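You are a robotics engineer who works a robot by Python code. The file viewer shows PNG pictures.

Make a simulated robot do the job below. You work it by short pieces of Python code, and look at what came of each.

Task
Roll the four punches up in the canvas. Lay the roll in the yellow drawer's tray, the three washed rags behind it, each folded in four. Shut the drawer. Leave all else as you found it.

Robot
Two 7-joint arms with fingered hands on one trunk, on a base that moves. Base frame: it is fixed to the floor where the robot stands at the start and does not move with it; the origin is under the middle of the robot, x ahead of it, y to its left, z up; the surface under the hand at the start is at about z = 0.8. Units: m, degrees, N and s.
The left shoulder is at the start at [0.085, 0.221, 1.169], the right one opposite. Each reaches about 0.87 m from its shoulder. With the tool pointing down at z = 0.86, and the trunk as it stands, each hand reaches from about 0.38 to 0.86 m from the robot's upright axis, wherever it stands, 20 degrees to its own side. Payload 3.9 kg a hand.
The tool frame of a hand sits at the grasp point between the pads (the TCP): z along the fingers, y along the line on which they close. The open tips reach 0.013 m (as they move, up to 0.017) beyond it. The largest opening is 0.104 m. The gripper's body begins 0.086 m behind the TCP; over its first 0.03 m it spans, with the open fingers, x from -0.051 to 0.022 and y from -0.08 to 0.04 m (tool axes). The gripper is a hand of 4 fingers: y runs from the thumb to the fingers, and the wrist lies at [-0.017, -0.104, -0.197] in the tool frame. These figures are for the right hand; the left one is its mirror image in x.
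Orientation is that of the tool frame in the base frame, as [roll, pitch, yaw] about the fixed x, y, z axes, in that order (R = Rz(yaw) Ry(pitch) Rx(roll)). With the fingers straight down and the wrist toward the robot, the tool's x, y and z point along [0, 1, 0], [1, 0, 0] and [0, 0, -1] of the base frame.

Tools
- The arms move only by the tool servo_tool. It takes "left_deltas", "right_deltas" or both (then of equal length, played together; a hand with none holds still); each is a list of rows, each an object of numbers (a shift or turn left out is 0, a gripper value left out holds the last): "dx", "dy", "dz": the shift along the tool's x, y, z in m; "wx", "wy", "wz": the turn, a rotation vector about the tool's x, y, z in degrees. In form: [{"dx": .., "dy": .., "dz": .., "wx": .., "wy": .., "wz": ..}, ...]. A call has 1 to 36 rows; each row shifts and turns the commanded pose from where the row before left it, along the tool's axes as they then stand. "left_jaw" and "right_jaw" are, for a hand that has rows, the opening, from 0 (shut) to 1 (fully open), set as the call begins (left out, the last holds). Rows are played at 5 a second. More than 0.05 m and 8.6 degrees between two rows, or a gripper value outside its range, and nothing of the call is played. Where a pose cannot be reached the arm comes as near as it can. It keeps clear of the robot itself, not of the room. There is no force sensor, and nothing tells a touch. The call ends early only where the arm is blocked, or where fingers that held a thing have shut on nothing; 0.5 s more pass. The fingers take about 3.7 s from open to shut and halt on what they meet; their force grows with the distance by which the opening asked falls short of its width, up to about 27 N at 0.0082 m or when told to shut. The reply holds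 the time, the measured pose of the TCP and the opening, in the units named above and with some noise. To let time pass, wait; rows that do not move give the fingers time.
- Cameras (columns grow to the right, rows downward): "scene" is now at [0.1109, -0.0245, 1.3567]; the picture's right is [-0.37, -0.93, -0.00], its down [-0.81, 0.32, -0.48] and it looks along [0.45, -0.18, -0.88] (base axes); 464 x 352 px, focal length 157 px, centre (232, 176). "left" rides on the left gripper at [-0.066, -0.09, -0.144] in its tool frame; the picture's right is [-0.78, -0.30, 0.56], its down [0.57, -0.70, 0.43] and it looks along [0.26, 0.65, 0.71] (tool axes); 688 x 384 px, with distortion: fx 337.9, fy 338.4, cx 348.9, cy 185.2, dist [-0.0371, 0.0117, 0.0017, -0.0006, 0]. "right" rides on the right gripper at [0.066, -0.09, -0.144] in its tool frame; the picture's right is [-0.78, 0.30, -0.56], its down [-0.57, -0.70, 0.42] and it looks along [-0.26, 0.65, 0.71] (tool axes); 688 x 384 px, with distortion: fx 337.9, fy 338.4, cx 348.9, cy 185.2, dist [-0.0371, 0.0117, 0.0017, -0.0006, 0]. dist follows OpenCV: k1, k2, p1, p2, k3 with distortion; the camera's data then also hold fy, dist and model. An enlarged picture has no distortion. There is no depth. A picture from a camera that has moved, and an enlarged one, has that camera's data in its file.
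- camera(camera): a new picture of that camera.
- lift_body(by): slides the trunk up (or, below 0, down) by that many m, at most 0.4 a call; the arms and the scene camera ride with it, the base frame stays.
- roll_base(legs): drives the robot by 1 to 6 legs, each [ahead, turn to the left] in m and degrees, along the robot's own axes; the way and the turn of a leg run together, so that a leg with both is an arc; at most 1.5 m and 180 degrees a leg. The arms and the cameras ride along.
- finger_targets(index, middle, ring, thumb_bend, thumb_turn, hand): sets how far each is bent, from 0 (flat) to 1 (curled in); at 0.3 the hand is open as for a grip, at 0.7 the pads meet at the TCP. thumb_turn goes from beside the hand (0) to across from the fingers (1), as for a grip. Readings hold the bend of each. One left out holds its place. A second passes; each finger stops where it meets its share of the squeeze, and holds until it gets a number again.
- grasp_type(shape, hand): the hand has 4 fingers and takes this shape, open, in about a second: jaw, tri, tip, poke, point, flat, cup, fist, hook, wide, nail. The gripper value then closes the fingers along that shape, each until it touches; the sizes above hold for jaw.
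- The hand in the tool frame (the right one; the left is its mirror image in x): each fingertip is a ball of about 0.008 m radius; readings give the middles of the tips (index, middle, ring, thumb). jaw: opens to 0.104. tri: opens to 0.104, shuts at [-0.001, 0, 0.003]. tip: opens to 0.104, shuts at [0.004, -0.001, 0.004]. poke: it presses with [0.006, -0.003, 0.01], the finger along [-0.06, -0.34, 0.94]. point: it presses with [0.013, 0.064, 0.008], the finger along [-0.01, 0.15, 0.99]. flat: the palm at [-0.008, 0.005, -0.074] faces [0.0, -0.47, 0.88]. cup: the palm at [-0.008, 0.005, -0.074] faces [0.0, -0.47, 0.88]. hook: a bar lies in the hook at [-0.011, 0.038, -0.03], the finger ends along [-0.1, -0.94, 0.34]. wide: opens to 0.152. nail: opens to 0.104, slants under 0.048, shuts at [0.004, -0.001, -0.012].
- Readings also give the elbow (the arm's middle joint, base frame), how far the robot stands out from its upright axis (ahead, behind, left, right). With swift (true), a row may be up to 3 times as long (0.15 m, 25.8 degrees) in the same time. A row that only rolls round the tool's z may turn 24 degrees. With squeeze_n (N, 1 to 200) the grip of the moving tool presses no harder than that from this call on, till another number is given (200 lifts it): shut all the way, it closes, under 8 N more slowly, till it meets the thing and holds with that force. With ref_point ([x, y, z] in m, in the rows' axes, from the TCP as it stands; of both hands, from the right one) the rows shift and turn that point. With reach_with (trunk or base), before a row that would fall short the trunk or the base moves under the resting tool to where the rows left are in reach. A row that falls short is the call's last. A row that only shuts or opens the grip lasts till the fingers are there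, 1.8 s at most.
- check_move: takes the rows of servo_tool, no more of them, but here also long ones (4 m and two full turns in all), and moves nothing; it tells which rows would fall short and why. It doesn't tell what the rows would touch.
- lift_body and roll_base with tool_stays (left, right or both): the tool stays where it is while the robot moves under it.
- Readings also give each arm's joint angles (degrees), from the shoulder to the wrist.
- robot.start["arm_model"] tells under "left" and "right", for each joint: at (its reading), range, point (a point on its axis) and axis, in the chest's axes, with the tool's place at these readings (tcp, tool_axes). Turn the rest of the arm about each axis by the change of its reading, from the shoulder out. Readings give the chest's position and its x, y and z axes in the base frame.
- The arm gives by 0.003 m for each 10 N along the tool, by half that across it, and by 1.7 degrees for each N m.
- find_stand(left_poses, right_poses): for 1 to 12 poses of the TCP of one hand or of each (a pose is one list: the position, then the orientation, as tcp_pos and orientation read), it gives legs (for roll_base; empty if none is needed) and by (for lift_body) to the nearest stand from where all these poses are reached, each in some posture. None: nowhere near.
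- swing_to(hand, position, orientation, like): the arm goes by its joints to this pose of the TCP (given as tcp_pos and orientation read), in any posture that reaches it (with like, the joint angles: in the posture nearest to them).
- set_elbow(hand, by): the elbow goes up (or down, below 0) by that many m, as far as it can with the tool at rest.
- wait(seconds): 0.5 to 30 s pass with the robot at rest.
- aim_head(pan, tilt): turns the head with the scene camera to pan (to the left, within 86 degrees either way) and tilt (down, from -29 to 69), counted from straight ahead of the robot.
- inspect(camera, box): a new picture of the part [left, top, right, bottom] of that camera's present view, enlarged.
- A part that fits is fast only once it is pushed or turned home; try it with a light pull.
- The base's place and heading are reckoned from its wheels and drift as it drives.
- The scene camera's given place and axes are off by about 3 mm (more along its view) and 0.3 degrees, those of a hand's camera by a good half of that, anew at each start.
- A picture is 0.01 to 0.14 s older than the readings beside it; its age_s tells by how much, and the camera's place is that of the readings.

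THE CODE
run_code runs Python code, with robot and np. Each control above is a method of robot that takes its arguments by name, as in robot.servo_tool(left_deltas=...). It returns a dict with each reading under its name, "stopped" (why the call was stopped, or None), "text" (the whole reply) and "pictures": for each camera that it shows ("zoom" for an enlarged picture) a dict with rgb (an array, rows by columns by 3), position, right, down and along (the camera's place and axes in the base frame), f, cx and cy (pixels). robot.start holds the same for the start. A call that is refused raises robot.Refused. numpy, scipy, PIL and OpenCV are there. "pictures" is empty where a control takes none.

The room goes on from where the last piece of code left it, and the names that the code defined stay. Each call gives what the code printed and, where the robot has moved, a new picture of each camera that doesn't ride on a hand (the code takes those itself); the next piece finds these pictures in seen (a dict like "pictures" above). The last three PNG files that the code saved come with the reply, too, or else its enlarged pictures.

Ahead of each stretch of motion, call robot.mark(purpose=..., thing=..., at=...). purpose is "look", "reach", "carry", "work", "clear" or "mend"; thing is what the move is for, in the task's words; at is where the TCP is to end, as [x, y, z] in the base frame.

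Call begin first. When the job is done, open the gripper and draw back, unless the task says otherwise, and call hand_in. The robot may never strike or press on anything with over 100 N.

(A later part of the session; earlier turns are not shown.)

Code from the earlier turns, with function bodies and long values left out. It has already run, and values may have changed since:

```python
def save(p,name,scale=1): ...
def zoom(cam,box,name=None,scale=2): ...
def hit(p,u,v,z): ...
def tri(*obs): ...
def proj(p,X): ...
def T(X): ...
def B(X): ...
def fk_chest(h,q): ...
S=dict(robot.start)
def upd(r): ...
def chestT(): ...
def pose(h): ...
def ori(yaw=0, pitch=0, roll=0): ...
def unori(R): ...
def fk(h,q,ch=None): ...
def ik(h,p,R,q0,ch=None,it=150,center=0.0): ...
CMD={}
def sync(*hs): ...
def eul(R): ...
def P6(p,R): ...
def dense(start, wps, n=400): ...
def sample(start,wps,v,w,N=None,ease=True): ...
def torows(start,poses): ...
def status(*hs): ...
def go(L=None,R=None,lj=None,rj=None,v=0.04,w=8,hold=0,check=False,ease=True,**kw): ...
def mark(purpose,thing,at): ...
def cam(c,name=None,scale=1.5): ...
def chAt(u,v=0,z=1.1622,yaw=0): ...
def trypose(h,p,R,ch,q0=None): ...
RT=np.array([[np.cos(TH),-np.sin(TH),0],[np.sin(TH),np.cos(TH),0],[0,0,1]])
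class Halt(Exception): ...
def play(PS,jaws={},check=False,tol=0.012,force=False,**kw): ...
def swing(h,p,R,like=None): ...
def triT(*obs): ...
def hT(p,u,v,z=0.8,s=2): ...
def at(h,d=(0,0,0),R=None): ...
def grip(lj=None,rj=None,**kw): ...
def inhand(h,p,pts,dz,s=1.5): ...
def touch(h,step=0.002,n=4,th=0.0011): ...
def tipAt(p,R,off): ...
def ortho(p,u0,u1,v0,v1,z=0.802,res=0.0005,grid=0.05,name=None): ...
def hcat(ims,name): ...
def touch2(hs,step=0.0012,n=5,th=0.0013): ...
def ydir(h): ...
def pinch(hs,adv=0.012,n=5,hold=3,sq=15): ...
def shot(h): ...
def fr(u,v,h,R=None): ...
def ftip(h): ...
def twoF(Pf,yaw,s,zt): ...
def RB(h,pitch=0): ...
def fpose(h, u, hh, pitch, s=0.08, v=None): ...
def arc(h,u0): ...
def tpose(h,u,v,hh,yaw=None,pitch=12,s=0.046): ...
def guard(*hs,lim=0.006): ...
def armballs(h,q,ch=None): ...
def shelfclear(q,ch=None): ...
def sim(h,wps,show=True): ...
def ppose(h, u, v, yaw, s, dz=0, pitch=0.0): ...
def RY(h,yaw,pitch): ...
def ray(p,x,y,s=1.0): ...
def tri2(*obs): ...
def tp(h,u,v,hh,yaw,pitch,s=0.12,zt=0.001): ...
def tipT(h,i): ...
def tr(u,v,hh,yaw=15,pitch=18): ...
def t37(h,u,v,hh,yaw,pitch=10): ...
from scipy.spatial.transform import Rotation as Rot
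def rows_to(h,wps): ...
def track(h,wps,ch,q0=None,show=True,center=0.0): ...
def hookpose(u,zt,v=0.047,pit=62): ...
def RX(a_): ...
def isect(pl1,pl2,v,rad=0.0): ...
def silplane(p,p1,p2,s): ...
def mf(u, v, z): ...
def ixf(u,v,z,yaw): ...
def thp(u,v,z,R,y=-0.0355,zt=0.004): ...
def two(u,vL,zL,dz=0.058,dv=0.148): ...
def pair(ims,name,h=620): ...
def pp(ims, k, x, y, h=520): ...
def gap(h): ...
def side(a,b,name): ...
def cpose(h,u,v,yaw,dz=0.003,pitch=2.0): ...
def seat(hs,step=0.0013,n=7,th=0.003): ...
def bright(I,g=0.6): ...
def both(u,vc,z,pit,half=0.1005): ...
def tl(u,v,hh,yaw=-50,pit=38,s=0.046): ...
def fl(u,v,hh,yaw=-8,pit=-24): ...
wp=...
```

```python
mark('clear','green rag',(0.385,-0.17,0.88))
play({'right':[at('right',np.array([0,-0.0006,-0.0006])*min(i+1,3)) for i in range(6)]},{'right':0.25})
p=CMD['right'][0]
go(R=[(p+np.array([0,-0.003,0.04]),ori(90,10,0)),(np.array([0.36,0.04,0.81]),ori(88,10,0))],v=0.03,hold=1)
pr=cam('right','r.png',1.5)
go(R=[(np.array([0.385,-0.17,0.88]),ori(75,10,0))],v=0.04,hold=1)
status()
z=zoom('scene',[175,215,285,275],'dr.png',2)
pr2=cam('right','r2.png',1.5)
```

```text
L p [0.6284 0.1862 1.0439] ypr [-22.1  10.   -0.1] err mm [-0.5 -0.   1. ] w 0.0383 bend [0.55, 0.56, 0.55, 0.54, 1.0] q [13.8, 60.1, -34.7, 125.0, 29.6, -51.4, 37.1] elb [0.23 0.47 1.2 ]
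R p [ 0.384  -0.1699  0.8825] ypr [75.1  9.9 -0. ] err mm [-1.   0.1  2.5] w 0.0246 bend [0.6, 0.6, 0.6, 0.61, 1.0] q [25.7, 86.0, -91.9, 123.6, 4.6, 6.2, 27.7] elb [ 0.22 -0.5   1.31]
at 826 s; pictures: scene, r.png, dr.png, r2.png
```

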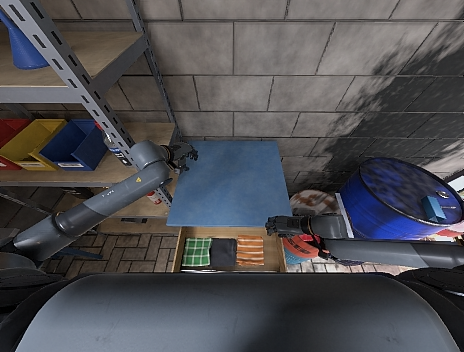

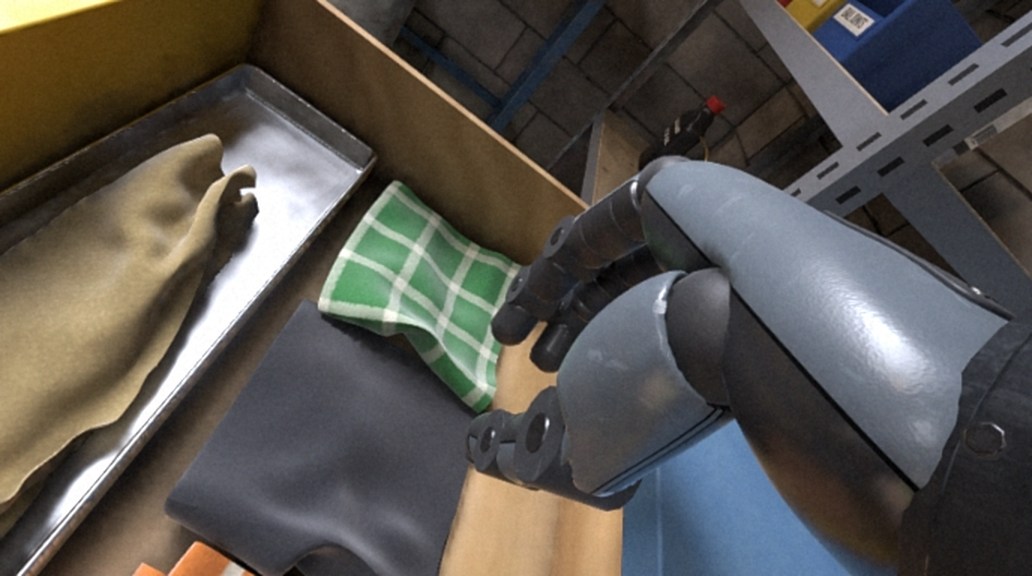

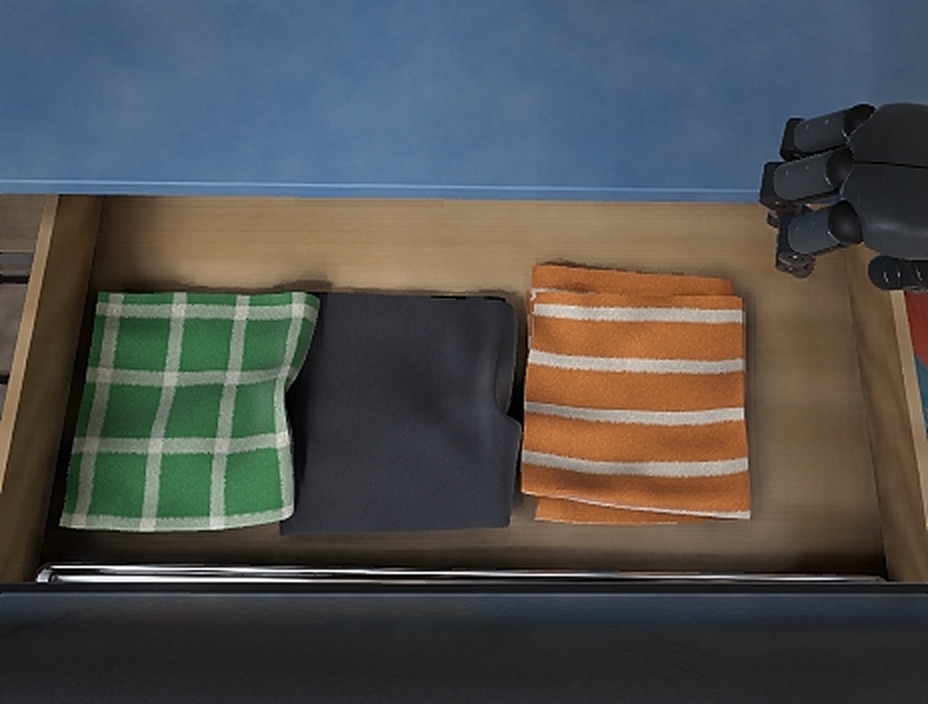

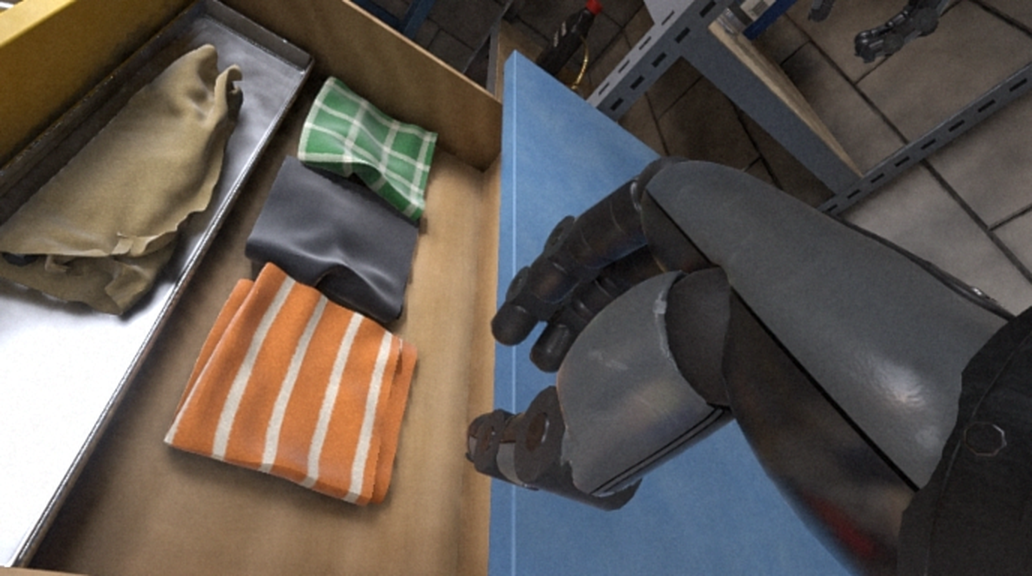

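```python
zr=zoom('right',[150,40,300,220],'zr.png',1.5)
zs=zoom('scene',[178,232,242,274],'zs.png',2)
zr2=zoom('right',[190,45,300,155],'zr2.png',1.5)
```

```text
at 826 s; pictures: zr.png, zs.png, zr2.png
```

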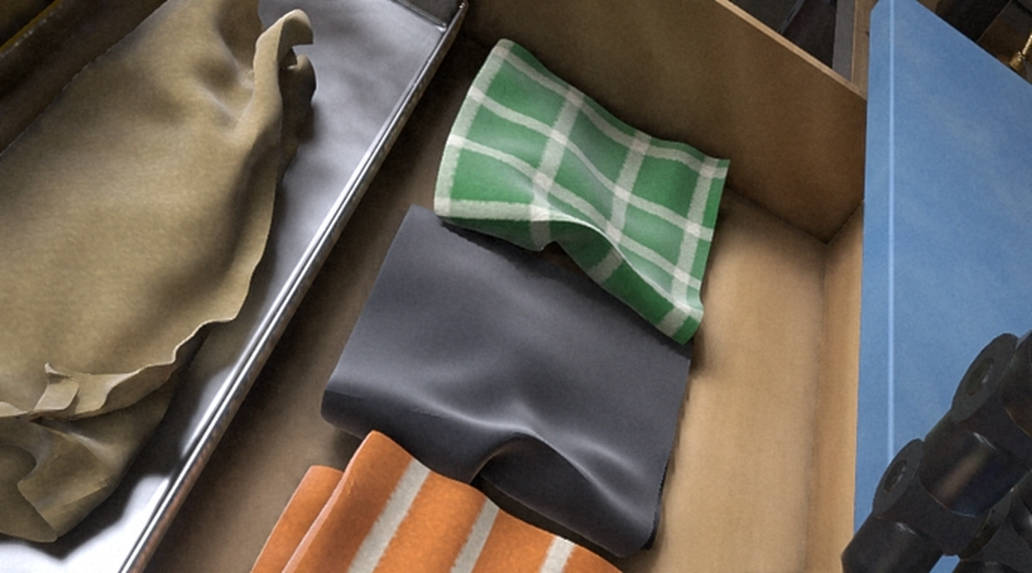

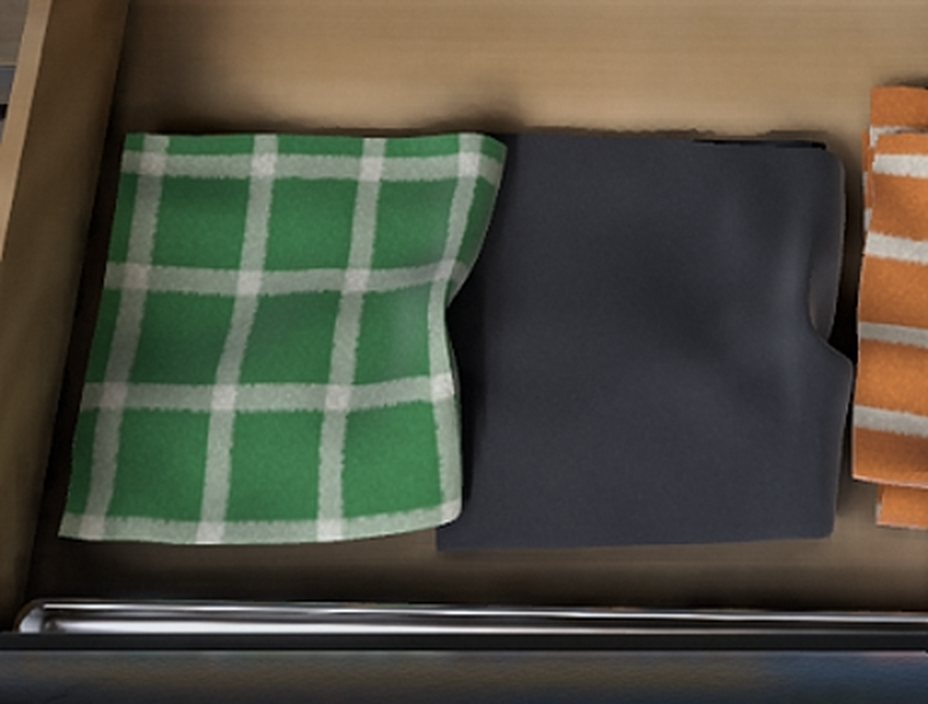

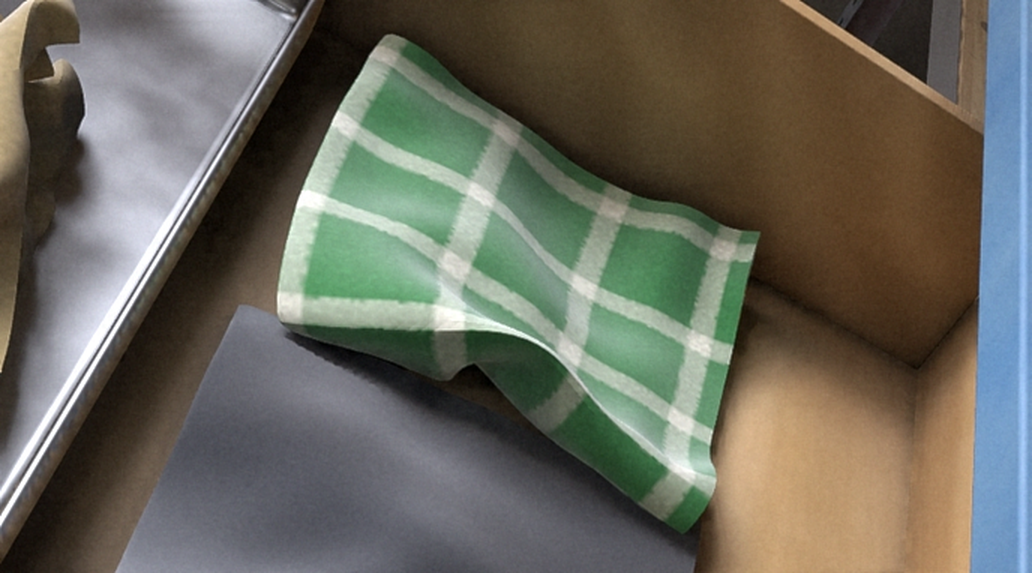

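```python
pts={'4-4(near crease)':((290,307),(450,512)),'5-4':((450,320),(442,387)),'6-4':((580,378),(447,272)),'7-4':((700,478),(468,163)),
'4-5':((312,200),(330,528)),'5-5':((454,266),(337,398)),'6-5':((570,352),(357,279)),'7-5':((683,418),(370,168)),
'4-6':((345,125),(211,532)),'5-6':((481,198),(222,398)),'6-6':((585,292),(248,281)),'7-6':((700,347),(262,166)),
'4-7':((388,52),(95,526)),'5-7':((508,128),(112,394)),'6-7':((612,205),(133,277)),'7-7':((728,243),(150,163))}
for k,(a,b) in pts.items(): print(k,tri2((zr2,*a,1.5),(zs,*b,2)))
print('grey corner',tri2((zr2,240,306,1.5),(zs,438,551,2)))
print('grey pucker',tri2((zr,520,434,1.5),(zs,813,322,2)),tri2((zr,470,482,1.5),(zs,852,362,2)))
```

```text
4-4(near crease) (array([0.2909, 0.1145, 0.6889]), np.float64(1.5))
5-4 (array([0.3255, 0.1183, 0.7062]), np.float64(1.5))
6-4 (array([0.3608, 0.1196, 0.7081]), np.float64(1.6))
7-4 (array([0.4003, 0.1167, 0.6985]), np.float64(3.6))
4-5 (array([0.2849, 0.1527, 0.6935]), np.float64(1.0))
5-5 (array([0.3232, 0.1549, 0.6948]), np.float64(1.2))
6-5 (array([0.3613, 0.1536, 0.6882]), np.float64(1.1))
7-5 (array([0.3986, 0.1536, 0.6861]), np.float64(1.2))
4-6 (array([0.2836, 0.1917, 0.6927]), np.float64(1.2))
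5-6 (array([0.3234, 0.1943, 0.6917]), np.float64(1.4))
6-6 (array([0.3619, 0.1931, 0.6809]), np.float64(1.4))
7-6 (array([0.3997, 0.1929, 0.6837]), np.float64(1.5))
4-7 (array([0.2847, 0.2288, 0.697 ]), np.float64(1.4))
5-7 (array([0.3235, 0.231 , 0.6938]), np.float64(1.1))
6-7 (array([0.3611, 0.2319, 0.688 ]), np.float64(1.0))
7-7 (array([0.3966, 0.2293, 0.6992]), np.float64(1.3))
grey corner (array([0.2805, 0.1188, 0.678 ]), np.float64(1.4))
grey pucker (array([ 0.3447, -0.0052,  0.7132]), np.float64(0.7)) (array([ 0.3363, -0.0186,  0.695 ]), np.float64(1.4))
at 826 s; pictures: none, as the robot has not moved
```

```python
def td(u,v,hh,pit=20,yaw=90):
    R=ori(yaw,pit,0); return np.array([u,v,0.686+0.009+hh])-R@np.array([0,-0.0208,0.0035]),R
wp=[(np.array([0.365,0.0,0.82]),ori(88,16,0)),td(0.352,0.147,0.05),td(0.352,0.141,0.028)]
track('right',wp+[td(0.352,0.122,0.008)],chestT(),center=0.01)
mark('work','green rag',td(0.352,0.122,0.008)[0])
go(R=wp,v=0.04)
pr=cam('right','r0.png',1.0)
go(R=[td(0.352,0.128,0.014),td(0.352,0.121,0.007)],v=0.008)
status('right')
pr=cam('right','r1.png',1.0)
go(R=[td(0.352,0.119,0.04),td(0.352,0.035,0.06)],v=0.03,hold=1)
pr=cam('right','r.png',1.5)
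```

```text
r [0.36 0.   0.82] err 0.000 q [ 32.  54. -99. 107.  -2.   1.  31.] elb [ 0.3  -0.42  1.19] wr [ 0.38 -0.16  0.98] 
r [0.35 0.17 0.76] err 0.000 q [ 28.  20. -97.  77.   1.   2.  27.] elb [ 0.3  -0.28  1.1 ] wr [ 0.37 -0.    0.9 ] 
r [0.35 0.16 0.73] err 0.000 q [ 26.  18. -97.  72.   1.   5.  26.] elb [ 0.29 -0.27  1.09] wr [ 0.37 -0.01  0.88] 
r [0.35 0.14 0.71] err 0.000 q [ 24.  19. -96.  68.   0.   9.  25.] elb [ 0.28 -0.28  1.09] wr [ 0.37 -0.03  0.86] 
R p [0.3518 0.1392 0.7127] ypr [89.7 19.9  0.4] err mm [-0.2 -0.2  0.3] w 0.0246 bend [0.6, 0.6, 0.6, 0.61, 1.0] q [25.1, 18.9, -97.6, 69.3, 8.0, 8.0, 18.7] elb [ 0.28 -0.28  1.09]
at 831 s; pictures: scene, r0.png, r1.png, r.png
```

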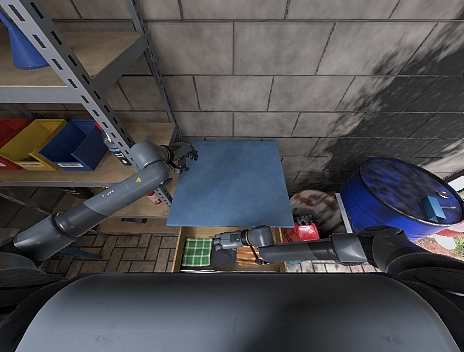

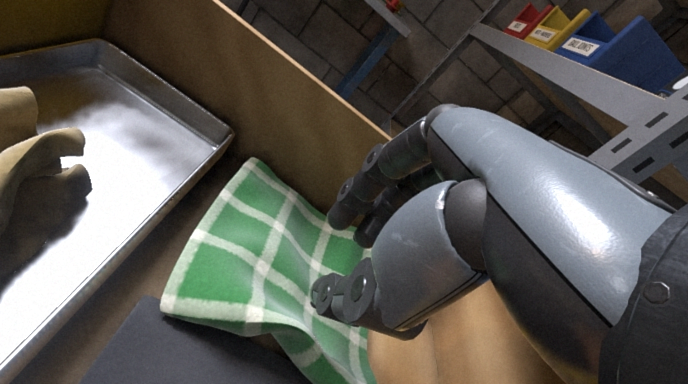

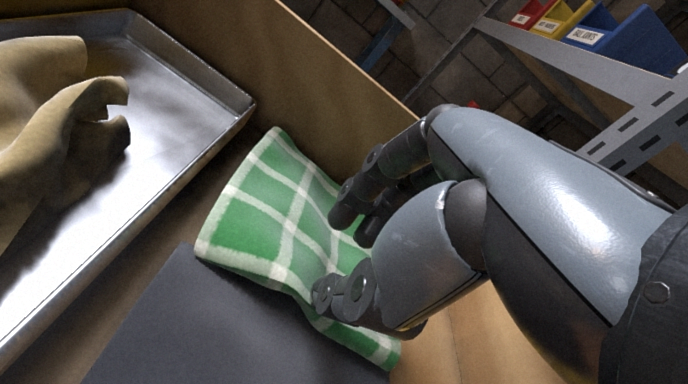

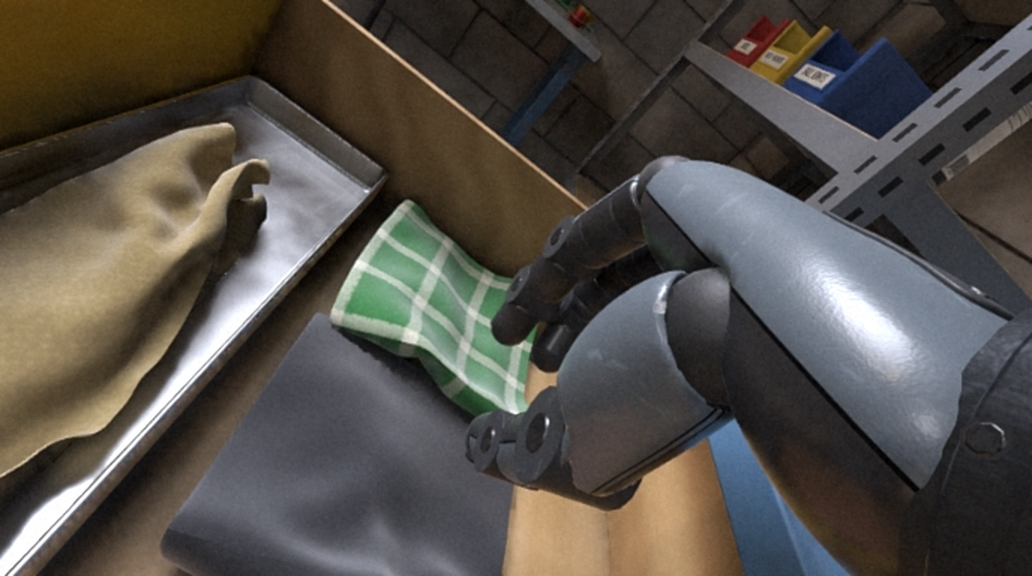

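```python
zr2=zoom('right',[205,120,375,295],'zr2.png',1.5)
zs=zoom('scene',[178,232,242,274],'zs.png',2)
```

```text
at 831 s; pictures: zr2.png, zs.png
```

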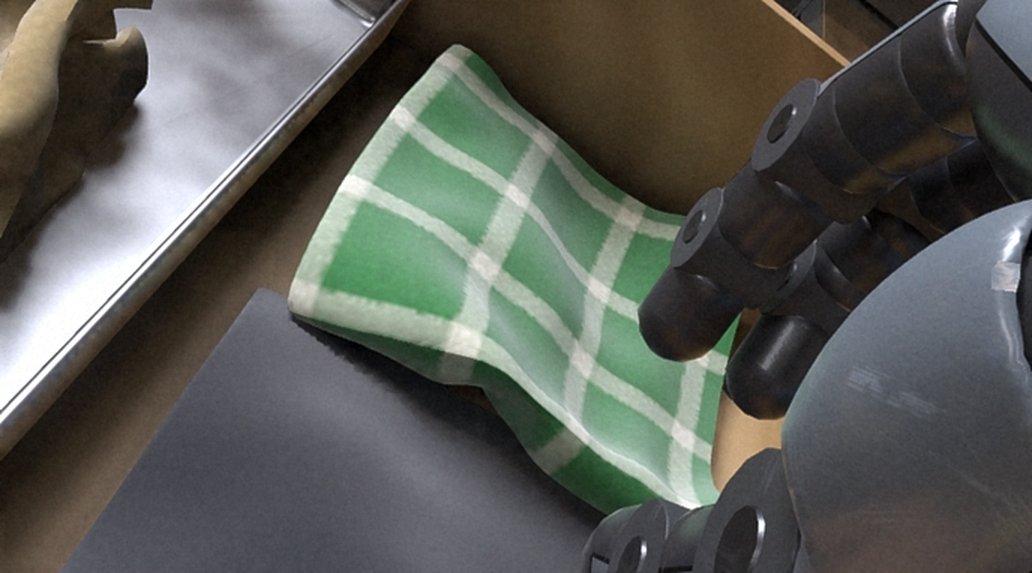

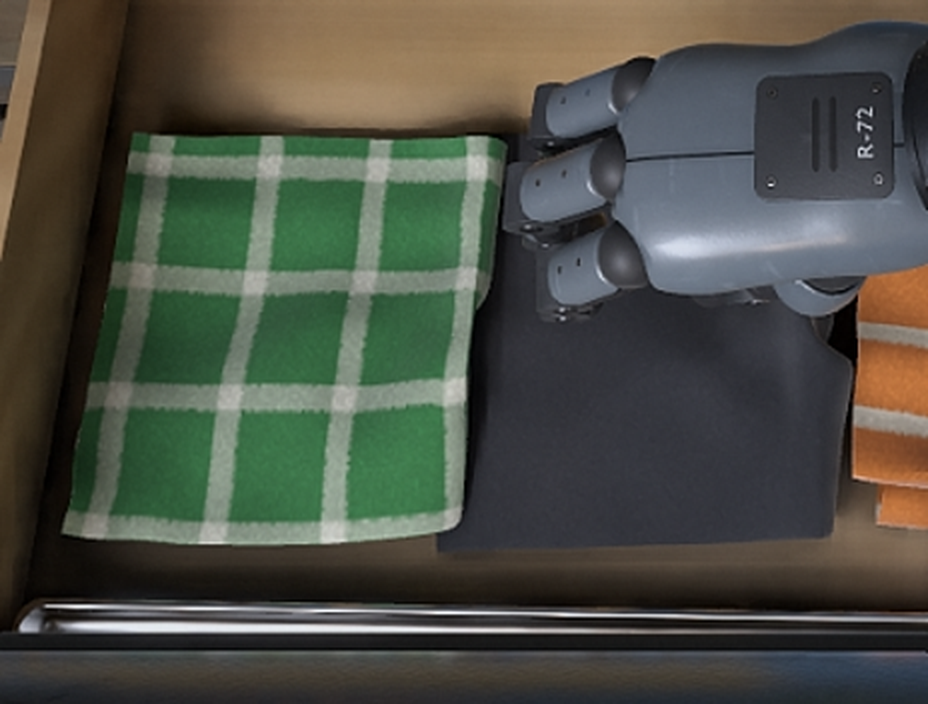

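```python
for k,a,b in[('5-4',(462,340),(454,390)),('6-4',(577,427),(467,278)),('6-6',(600,290),(256,282)),('4-7',(453,65),(101,525))]: print(k,tri2((zr2,*a,1.5),(zs,*b,2)))
mark('work','grey rag',td(0.354,-0.003,0.007)[0])
go(R=[td(0.354,0.02,0.03),td(0.354,0.006,0.015),td(0.354,-0.004,0.006)],v=0.009)
status('right')
mark('clear','grey rag',(0.385,-0.17,0.88))
go(R=[td(0.354,-0.006,0.04),(np.array([0.36,-0.10,0.80]),ori(85,12,0)),(np.array([0.385,-0.17,0.88]),ori(75,10,0))],v=0.035,hold=1)
zr=zoom('right',[100,40,300,345],'zr.png',1.5)
z=zoom('scene',[175,215,285,275],'dr.png',2)
zr3=zoom('right',[150,40,300,220],'zr3.png',1.5)
```

```text
5-4 (array([0.3242, 0.1143, 0.7041]), np.float64(0.7))
6-4 (array([0.359 , 0.1134, 0.7015]), np.float64(0.4))
6-6 (array([0.3604, 0.189 , 0.6854]), np.float64(1.0))
4-7 (array([0.2858, 0.2267, 0.6975]), np.float64(2.2))
R p [0.3533 0.0137 0.7119] ypr [89.8 19.8  0.3] err mm [-0.7 -0.7  0.5] w 0.0246 bend [0.6, 0.6, 0.6, 0.61, 1.0] q [23.6, 37.3, -97.5, 79.1, 5.7, 16.2, 17.2] elb [ 0.27 -0.36  1.12]
at 836 s; pictures: scene, zr.png, dr.png, zr3.png
```

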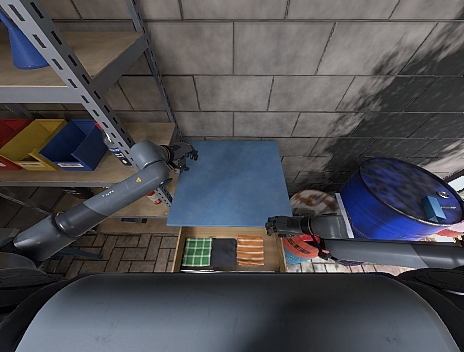

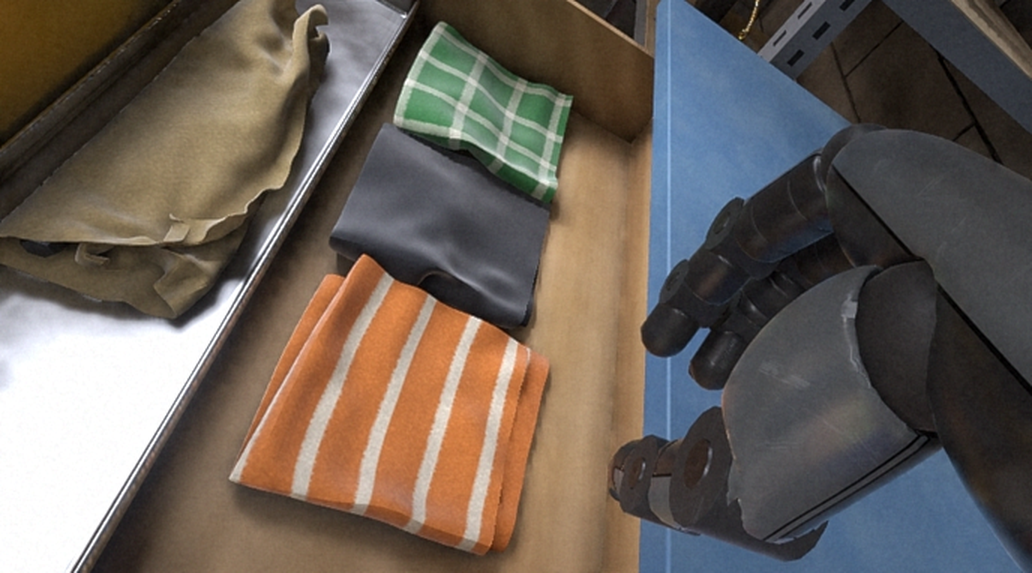

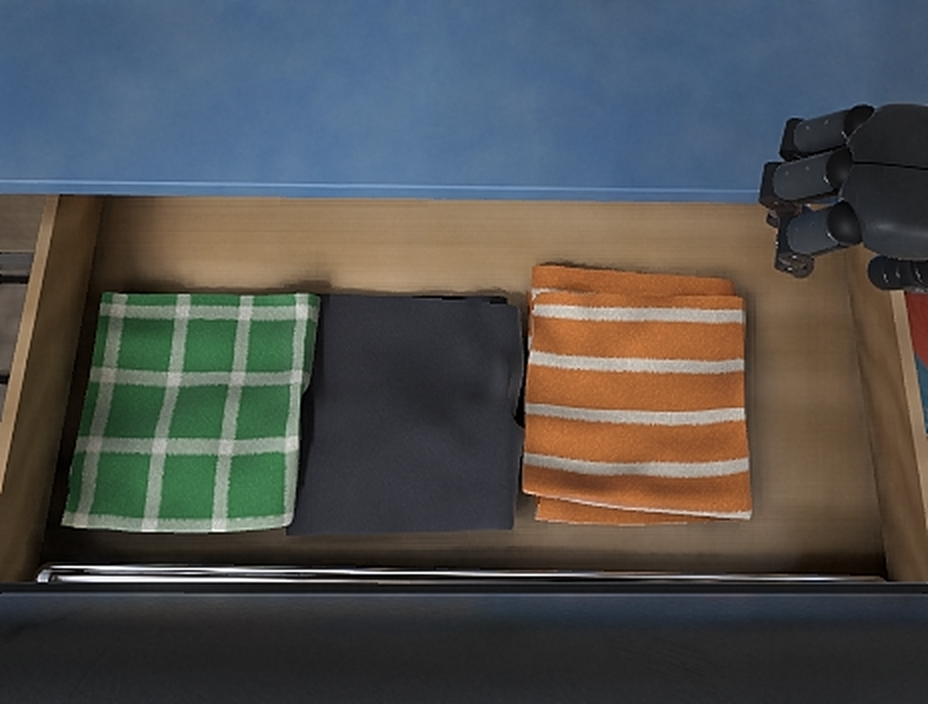

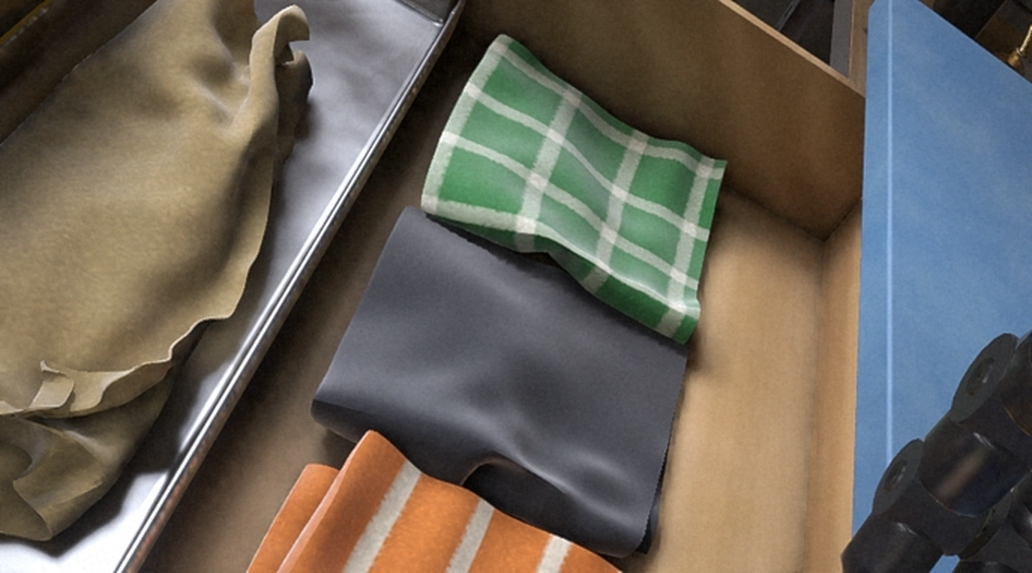

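```python
print({k:v for k,v in S.items() if k not in('text','pictures') and not k.startswith(('left','right'))})
def bp(p,R):
    return [float(x) for x in B(p)]+[float(x) for x in Rot.from_matrix(RT@R).as_euler('xyz',degrees=True)]
print(np.round(bp(*CMD['right']),3),S['right_tcp_pos'],S['right_orientation'])
```

```text
{'stopped': None, 'time_s': 835.5, 'trunk travel left (down, up)': [-0.797, 0.143], 'robot x, y, heading': [0.0765, -0.03, -22.5], 'stands out': [0.61, 0.24, 0.54, 0.58], 'chest position': [0.0766, -0.0306, 1.3444], 'chest axes': [[0.9227, -0.3855, -0.0003], [0.3855, 0.9227, 0.0], [0.0003, -0.0001, 1.0]], 'head pan, tilt': [0.1, 55.0], 'arm_model': {'left': {'at': [49.08, 35.69, -63.09, 123.64, 23.38, -97.67, 81.9], 'range': [[-66.0, 170.0], [-23.0, 147.0], [-147.0, 147.0], [2.0, 144.0], [-164.0, 164.0], [-115.0, 115.0], [-172.0, 172.0]], 'point': [[0.0699, 0.1537, 0.0001], [0.0854, 0.2211, 0.0068], [0.1476, 0.2633, -0.0365], [0.3078, 0.3364, -0.1406], [0.3371, 0.2274, -0.1335], [0.3918, 0.0088, -0.0516], [0.4253, 0.0086, -0.0952]], 'axis': [[0.0, -0.9554, -0.2954], [0.6549, -0.2232, 0.722], [-0.7167, -0.4866, 0.4996], [-0.4754, -0.1832, -0.8605], [-0.0277, 0.9807, -0.1935], [-0.7853, -0.1412, -0.6028], [-0.6093, 0.0031, 0.793]], 'slides': [False, False, False, False, False, False, False], 'tcp': [0.4981, -0.0087, -0.2471], 'tool_axes': [[0.0016, 1.0, -0.0026], [1.0, -0.0016, 0.0094], [0.0094, -0.0026, -1.0]]}, 'right': {'at': [-48.34, 51.37, 10.08, 143.68, 29.55, -52.35, 27.49], 'range': [[-66.0, 170.0], [-23.0, 147.0], [-147.0, 147.0], [2.0, 144.0], [-164.0, 164.0], [-115.0, 115.0], [-172.0, 172.0]], 'point': [[0.0699, -0.1534, 0.0001], [0.0545, -0.2209, 0.0067], [0.0009, -0.2815, -0.0245], [-0.1025, -0.4331, -0.115], [0.0054, -0.4138, -0.1427], [0.2433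, -0.384, -0.1403], [0.2765, -0.3842, -0.1842]], 'axis': [[0.0, -0.9553, 0.2956], [-0.6648, 0.2209, 0.7136], [-0.6181, -0.6992, -0.3593], [0.2968, -0.6308, 0.7169], [0.9292, 0.3641, -0.0644], [0.3669, -0.8867, 0.2814], [0.6035, -0.0033, -0.7974]], 'slides': [False, False, False, False, False, False, False], 'tcp': [0.3482, -0.368, -0.3367], 'tool_axes': [[0.0013, 1.0, -0.0032], [1.0, -0.0013, 0.0021], [0.0021, -0.0032, -1.0]]}}, 'stopped in row 9 (left hand)': 'the held thing left the tool; the commanded pose is now the measured one', 'stopped in row 6 (right hand)': 'the held thing left the tool; the commanded pose is now the measured one'}
[  0.287  -0.308   0.88  170.      0.    141.75 ] [0.2861, -0.3077, 0.8825] [170.1, 0.2, 141.6]
at 836 s; pictures: none, as the robot has not moved
```

```python
def push(ub,yaw=0,pit=48,v=0.01,zb=0.72):
    # ub: u of the bar's near surface touched by the backs of index and middle finger
    R=ori(yaw,pit,0); c=np.array([-0.002,0.028,-0.013])
    return np.array([ub-0.010,v,zb])-R@c,R
for yw in(0,15):
    P=[push(0.07,yw),push(0.25,yw/2),push(0.41,0)]
    print([np.round(p[0],3) for p in P])
    r=robot.find_stand(right_poses=[bp(*p) for p in P]); print(r['text'])
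    track('right',[(np.array([0.127,-0.17,0.696]),ori(75,10,0))][:0]+P,chAt(-0.175,0,1.16),center=0.01)
```

```text
[array([0.051, 0.012, 0.69 ]), array([0.231, 0.012, 0.69 ]), array([0.391, 0.012, 0.69 ])]
legs: [[0.0, -90.0], [-0.15, 0.0], [0.0, 90.0]]
by: -0.2
r [0.05 0.01 0.69] err 0.013 q [-59.   2. -53.  99.  25.  49. -51.] elb [-0.35 -0.17  0.99] wr [-0.17 -0.    0.74] 
r [0.23 0.01 0.69] err 0.000 q [-33.  -2. -45. 101.  59.  35. -75.] elb [-0.24 -0.18  0.9 ] wr [ 0.01 -0.    0.74] 
r [0.39 0.01 0.69] err 0.000 q [ -4.  -5. -33.  85.  83.  32. -86.] elb [-0.1  -0.18  0.87] wr [ 0.17 -0.    0.74] 
[array([0.051, 0.01 , 0.69 ]), array([0.231, 0.011, 0.69 ]), array([0.391, 0.012, 0.69 ])]
legs: [[0.0, -63.4], [-0.1677, 0.0], [0.0, 63.4]]
by: -0.2
r [0.05 0.01 0.69] err 0.000 q [-62.   3. -45. 100.  -1.  39. -28.] elb [-0.36 -0.18  1.  ] wr [-0.15 -0.06  0.74] 
r [0.23 0.01 0.69] err 0.000 q [-40.  -9. -39.  99.  30.  22. -53.] elb [-0.26 -0.15  0.92] wr [ 0.02 -0.03  0.74] 
r [0.39 0.01 0.69] err 0.000 q [-11. -19. -23.  82.  57.  21. -76.] elb [-0.12 -0.12  0.89] wr [ 0.17 -0.    0.74]
at 836 s; pictures: scene
```

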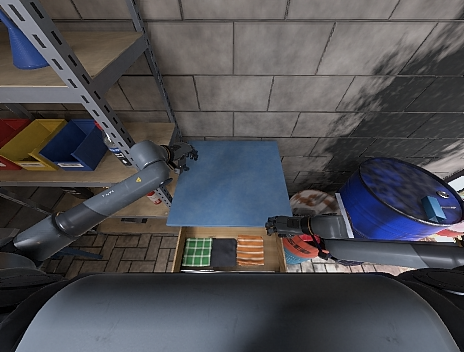

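```python
def pf(uf,yaw=8,pit=62,v=-0.115,z=0.715):
    # uf: u of the drawer face touched by the backs of the fingertips
    R=ori(yaw,pit,0); return np.array([uf-0.009,v,z])-R@np.array([-0.005,0.009,0.004]),R
q=np.array(S['right_joint angles'],float)
p0=pf(0.10,12); up=np.array([0,0,0.185])
q=track('right',[(p0[0]+up,p0[1])],chAt(-0.175,0,1.3444),q0=q,center=0.01)
q=track('right',[pf(0.135,12),pf(0.30,8),pf(0.45,4)],chAt(-0.175,0,1.1594),q0=q,center=0.01)
mark('reach','yellow drawer',(0.127,-0.17,0.88))
r=upd(robot.roll_base(legs=[[-0.258,0]])); sync(); print(r['text'][:300]); print(chestT()[0]); status()
zs=zoom('scene',[185,180,285,240],'zs.png',2)
```

```text
r [ 0.08 -0.11  0.89] err 0.000 q [-51.  21. -41. 102.  16.  55. -25.] elb [-0.33 -0.28  1.16] wr [-0.13 -0.17  0.89] 
r [ 0.12 -0.11  0.71] err 0.000 q [-46.  22. -41. 103.  21.  51. -27.] elb [-0.31 -0.29  0.96] wr [-0.1  -0.17  0.71] 
r [ 0.28 -0.11  0.71] err 0.000 q [-25.  15. -36.  98.  39.  37. -38.] elb [-0.21 -0.27  0.89] wr [ 0.06 -0.16  0.71] 
r [ 0.43 -0.11  0.71] err 0.000 q [ -0.   8. -30.  79.  53.  34. -45.] elb [-0.08 -0.25  0.87] wr [ 0.21 -0.14  0.71] 
time_s: 837.8
left_tcp_pos: [0.4101, 0.0259, 1.0446]
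left_orientation: [169.9, 0.0, 44.9]
left_width: 0.0383
left_shape: jaw
left_bend: [0.55, 0.56, 0.55, 0.54, 1.0]
left_fingertips: [[-0.0092, 0.0266, 0.0037], [0.0113, 0.0273, 0.004], [0.0319, 0.0281, 0.0001], [0.0003, -0.0281, 0.0023]]
left_joint 
[-0.179  -0.0013  1.3444]
L p [0.3666 0.1857 1.0446] ypr [-21.9  10.1  -0. ] err mm [0. 0. 0.] w 0.0383 bend [0.55, 0.56, 0.55, 0.54, 1.0] q [13.8, 60.1, -34.7, 125.0, 29.6, -51.4, 37.1] elb [-0.03  0.46  1.2 ]
R p [ 0.1244 -0.1715  0.8817] ypr [75.2  9.8  0. ] err mm [0. 0. 0.] w 0.0246 bend [0.6, 0.6, 0.6, 0.61, 1.0] q [25.3, 85.7, -91.5, 123.3, 4.1, 6.0, 28.2] elb [-0.03 -0.5   1.31]
at 838 s; pictures: scene, zs.png
```

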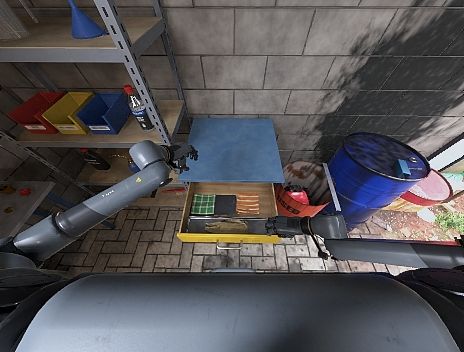

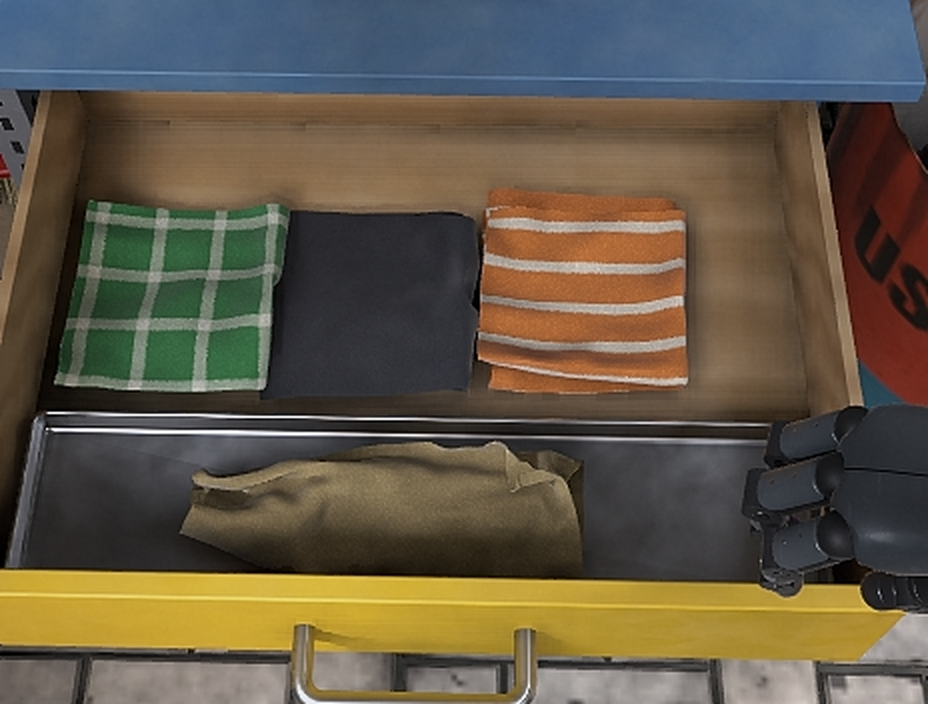

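```python
pr=cam('right','r.png',1.5)
pl=cam('left','l.png',1.5)
print('front top edge',hT(zs,460,600,0.775,2),hT(zs,100,594,0.775,2),'bench edge',hT(zs,460,82,0.802,2))
print('bar',hT(zs,415,700,0.72,2),hT(zs,530,690,0.72,2),hT(zs,302,688,0.72,2))
zr=zoom('right',[250,60,420,260],'zr.png',1.5)
```

```text
front top edge [ 0.1345 -0.0084  0.775 ] [0.1344 0.1753 0.775 ] bench edge [ 0.4322 -0.0059  0.802 ]
bar [0.0973 0.0143 0.72  ] [ 0.1032 -0.0463  0.72  ] [0.1022 0.074  0.72  ]
at 838 s; pictures: r.png, l.png, zr.png
```

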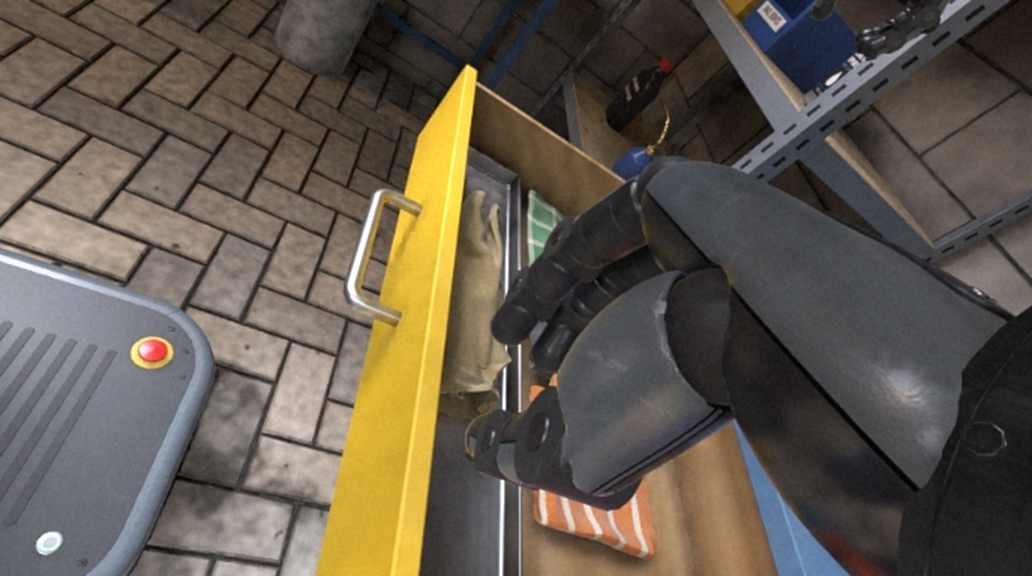

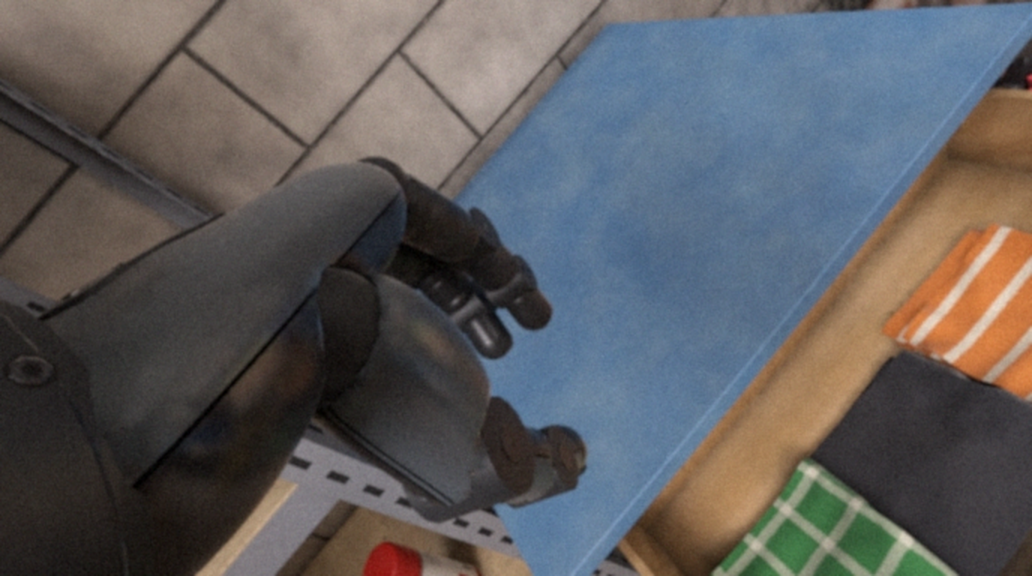

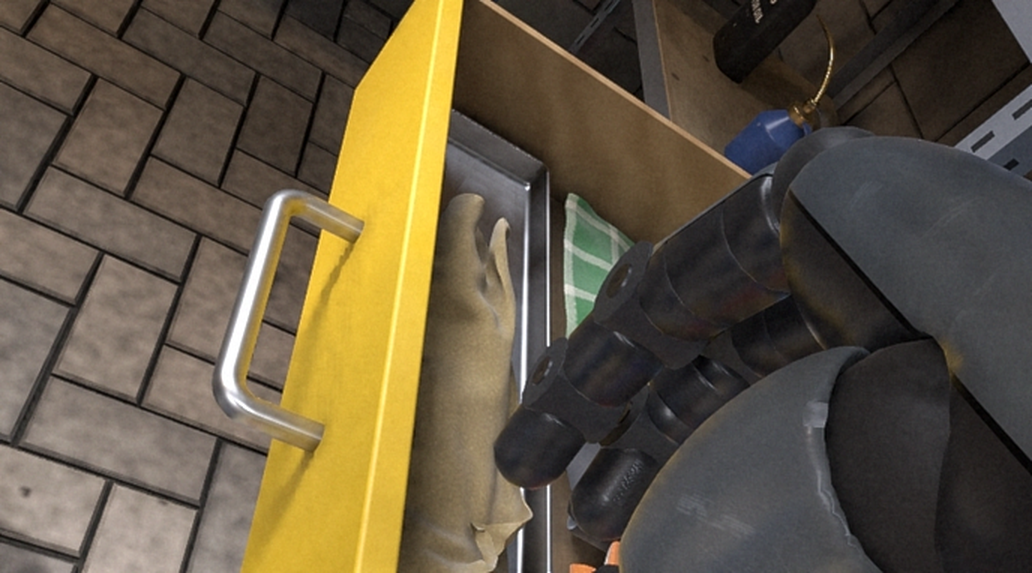

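```python
p0=pf(0.10,12)
mark('reach','yellow drawer',p0[0])
go(R=[(p0[0]+up,p0[1])],rj=0.0,v=0.04,squeeze_n=20)
status('right')
r=upd(robot.lift_body(by=-0.185)); sync(); status()
pr=cam('right','r.png',1.5)
print([np.round(tipT('right',i),4) for i in range(4)])
go(R=[pf(0.135,12),pf(0.30,8),pf(0.45,4)],check=True)
```

```text
R p [ 0.0831 -0.1118  0.8937] ypr [12.  62.  -0.4] err mm [ 0.7 -0.1 -0.2] w 0.0 bend [0.7, 0.71, 0.71, 0.7, 1.0] q [-52.8, 16.9, -37.8, 100.9, 10.8, 54.6, -21.9] elb [-0.34 -0.26  1.16]
L p [0.3683 0.1861 0.8604] ypr [-21.8  10.1  -0.1] err mm [0. 0. 0.] w 0.0383 bend [0.55, 0.56, 0.55, 0.54, 1.0] q [13.8, 60.1, -34.5, 125.0, 29.9, -51.6, 37.0] elb [-0.03  0.46  1.01]
R p [ 0.083  -0.1117  0.7094] ypr [12.2 61.9 -0.4] err mm [0. 0. 0.] w 0.0 bend [0.7, 0.71, 0.71, 0.7, 1.0] q [-52.8, 17.5, -38.0, 101.5, 11.3, 54.2, -22.3] elb [-0.34 -0.27  0.98]
[array([ 0.0874, -0.1038,  0.7122]), array([ 0.091 , -0.1212,  0.7123]), array([ 0.0917, -0.1407,  0.7127]), array([ 0.083 , -0.1133,  0.7026])]
10 rows: ok
at 843 s; pictures: scene, r.png
```

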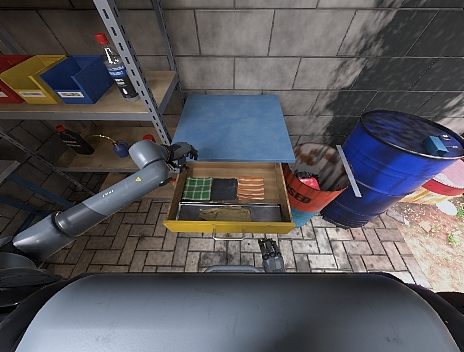

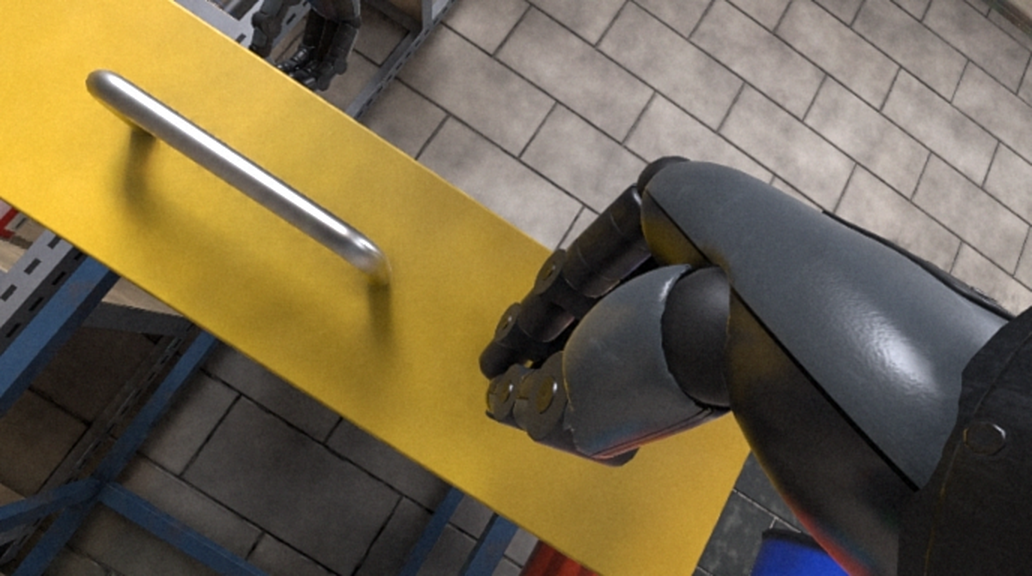

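```python
print(hT(pr,400,150,0.775,1.5),hT(pr,200,15,0.775,1.5))
mark('work','yellow drawer',pf(0.445,4)[0])
go(R=[pf(0.165,12)],v=0.012)
status('right')
go(R=[pf(0.30,8),pf(0.415,5)],v=0.02)
status('right')
pr=cam('right','r.png',1.5)
zs=zoom('scene',[160,130,310,200],'zs.png',2)
```

```text
[ 0.145  -0.0133  0.775 ] [0.1435 0.1011 0.775 ]
R p [ 0.1415 -0.1109  0.7102] ypr [11.3 62.2  0.4] err mm [-5.9  0.9  1.3] w 0.0 bend [0.7, 0.72, 0.72, 0.7, 1.0] q [-46.3, 14.3, -35.6, 101.3, 13.0, 47.4, -21.3] elb [-0.31 -0.26  0.95]
R p [ 0.3929 -0.1102  0.7102] ypr [ 4.2 62.4  0.9] err mm [-4.9  0.4  1.3] w 0.0 bend [0.71, 0.72, 0.71, 0.69, 1.0] q [-8.7, 6.0, -27.8, 84.1, 42.7, 33.0, -39.3] elb [-0.12 -0.24  0.87]
at 849 s; pictures: scene, r.png, zs.png
```

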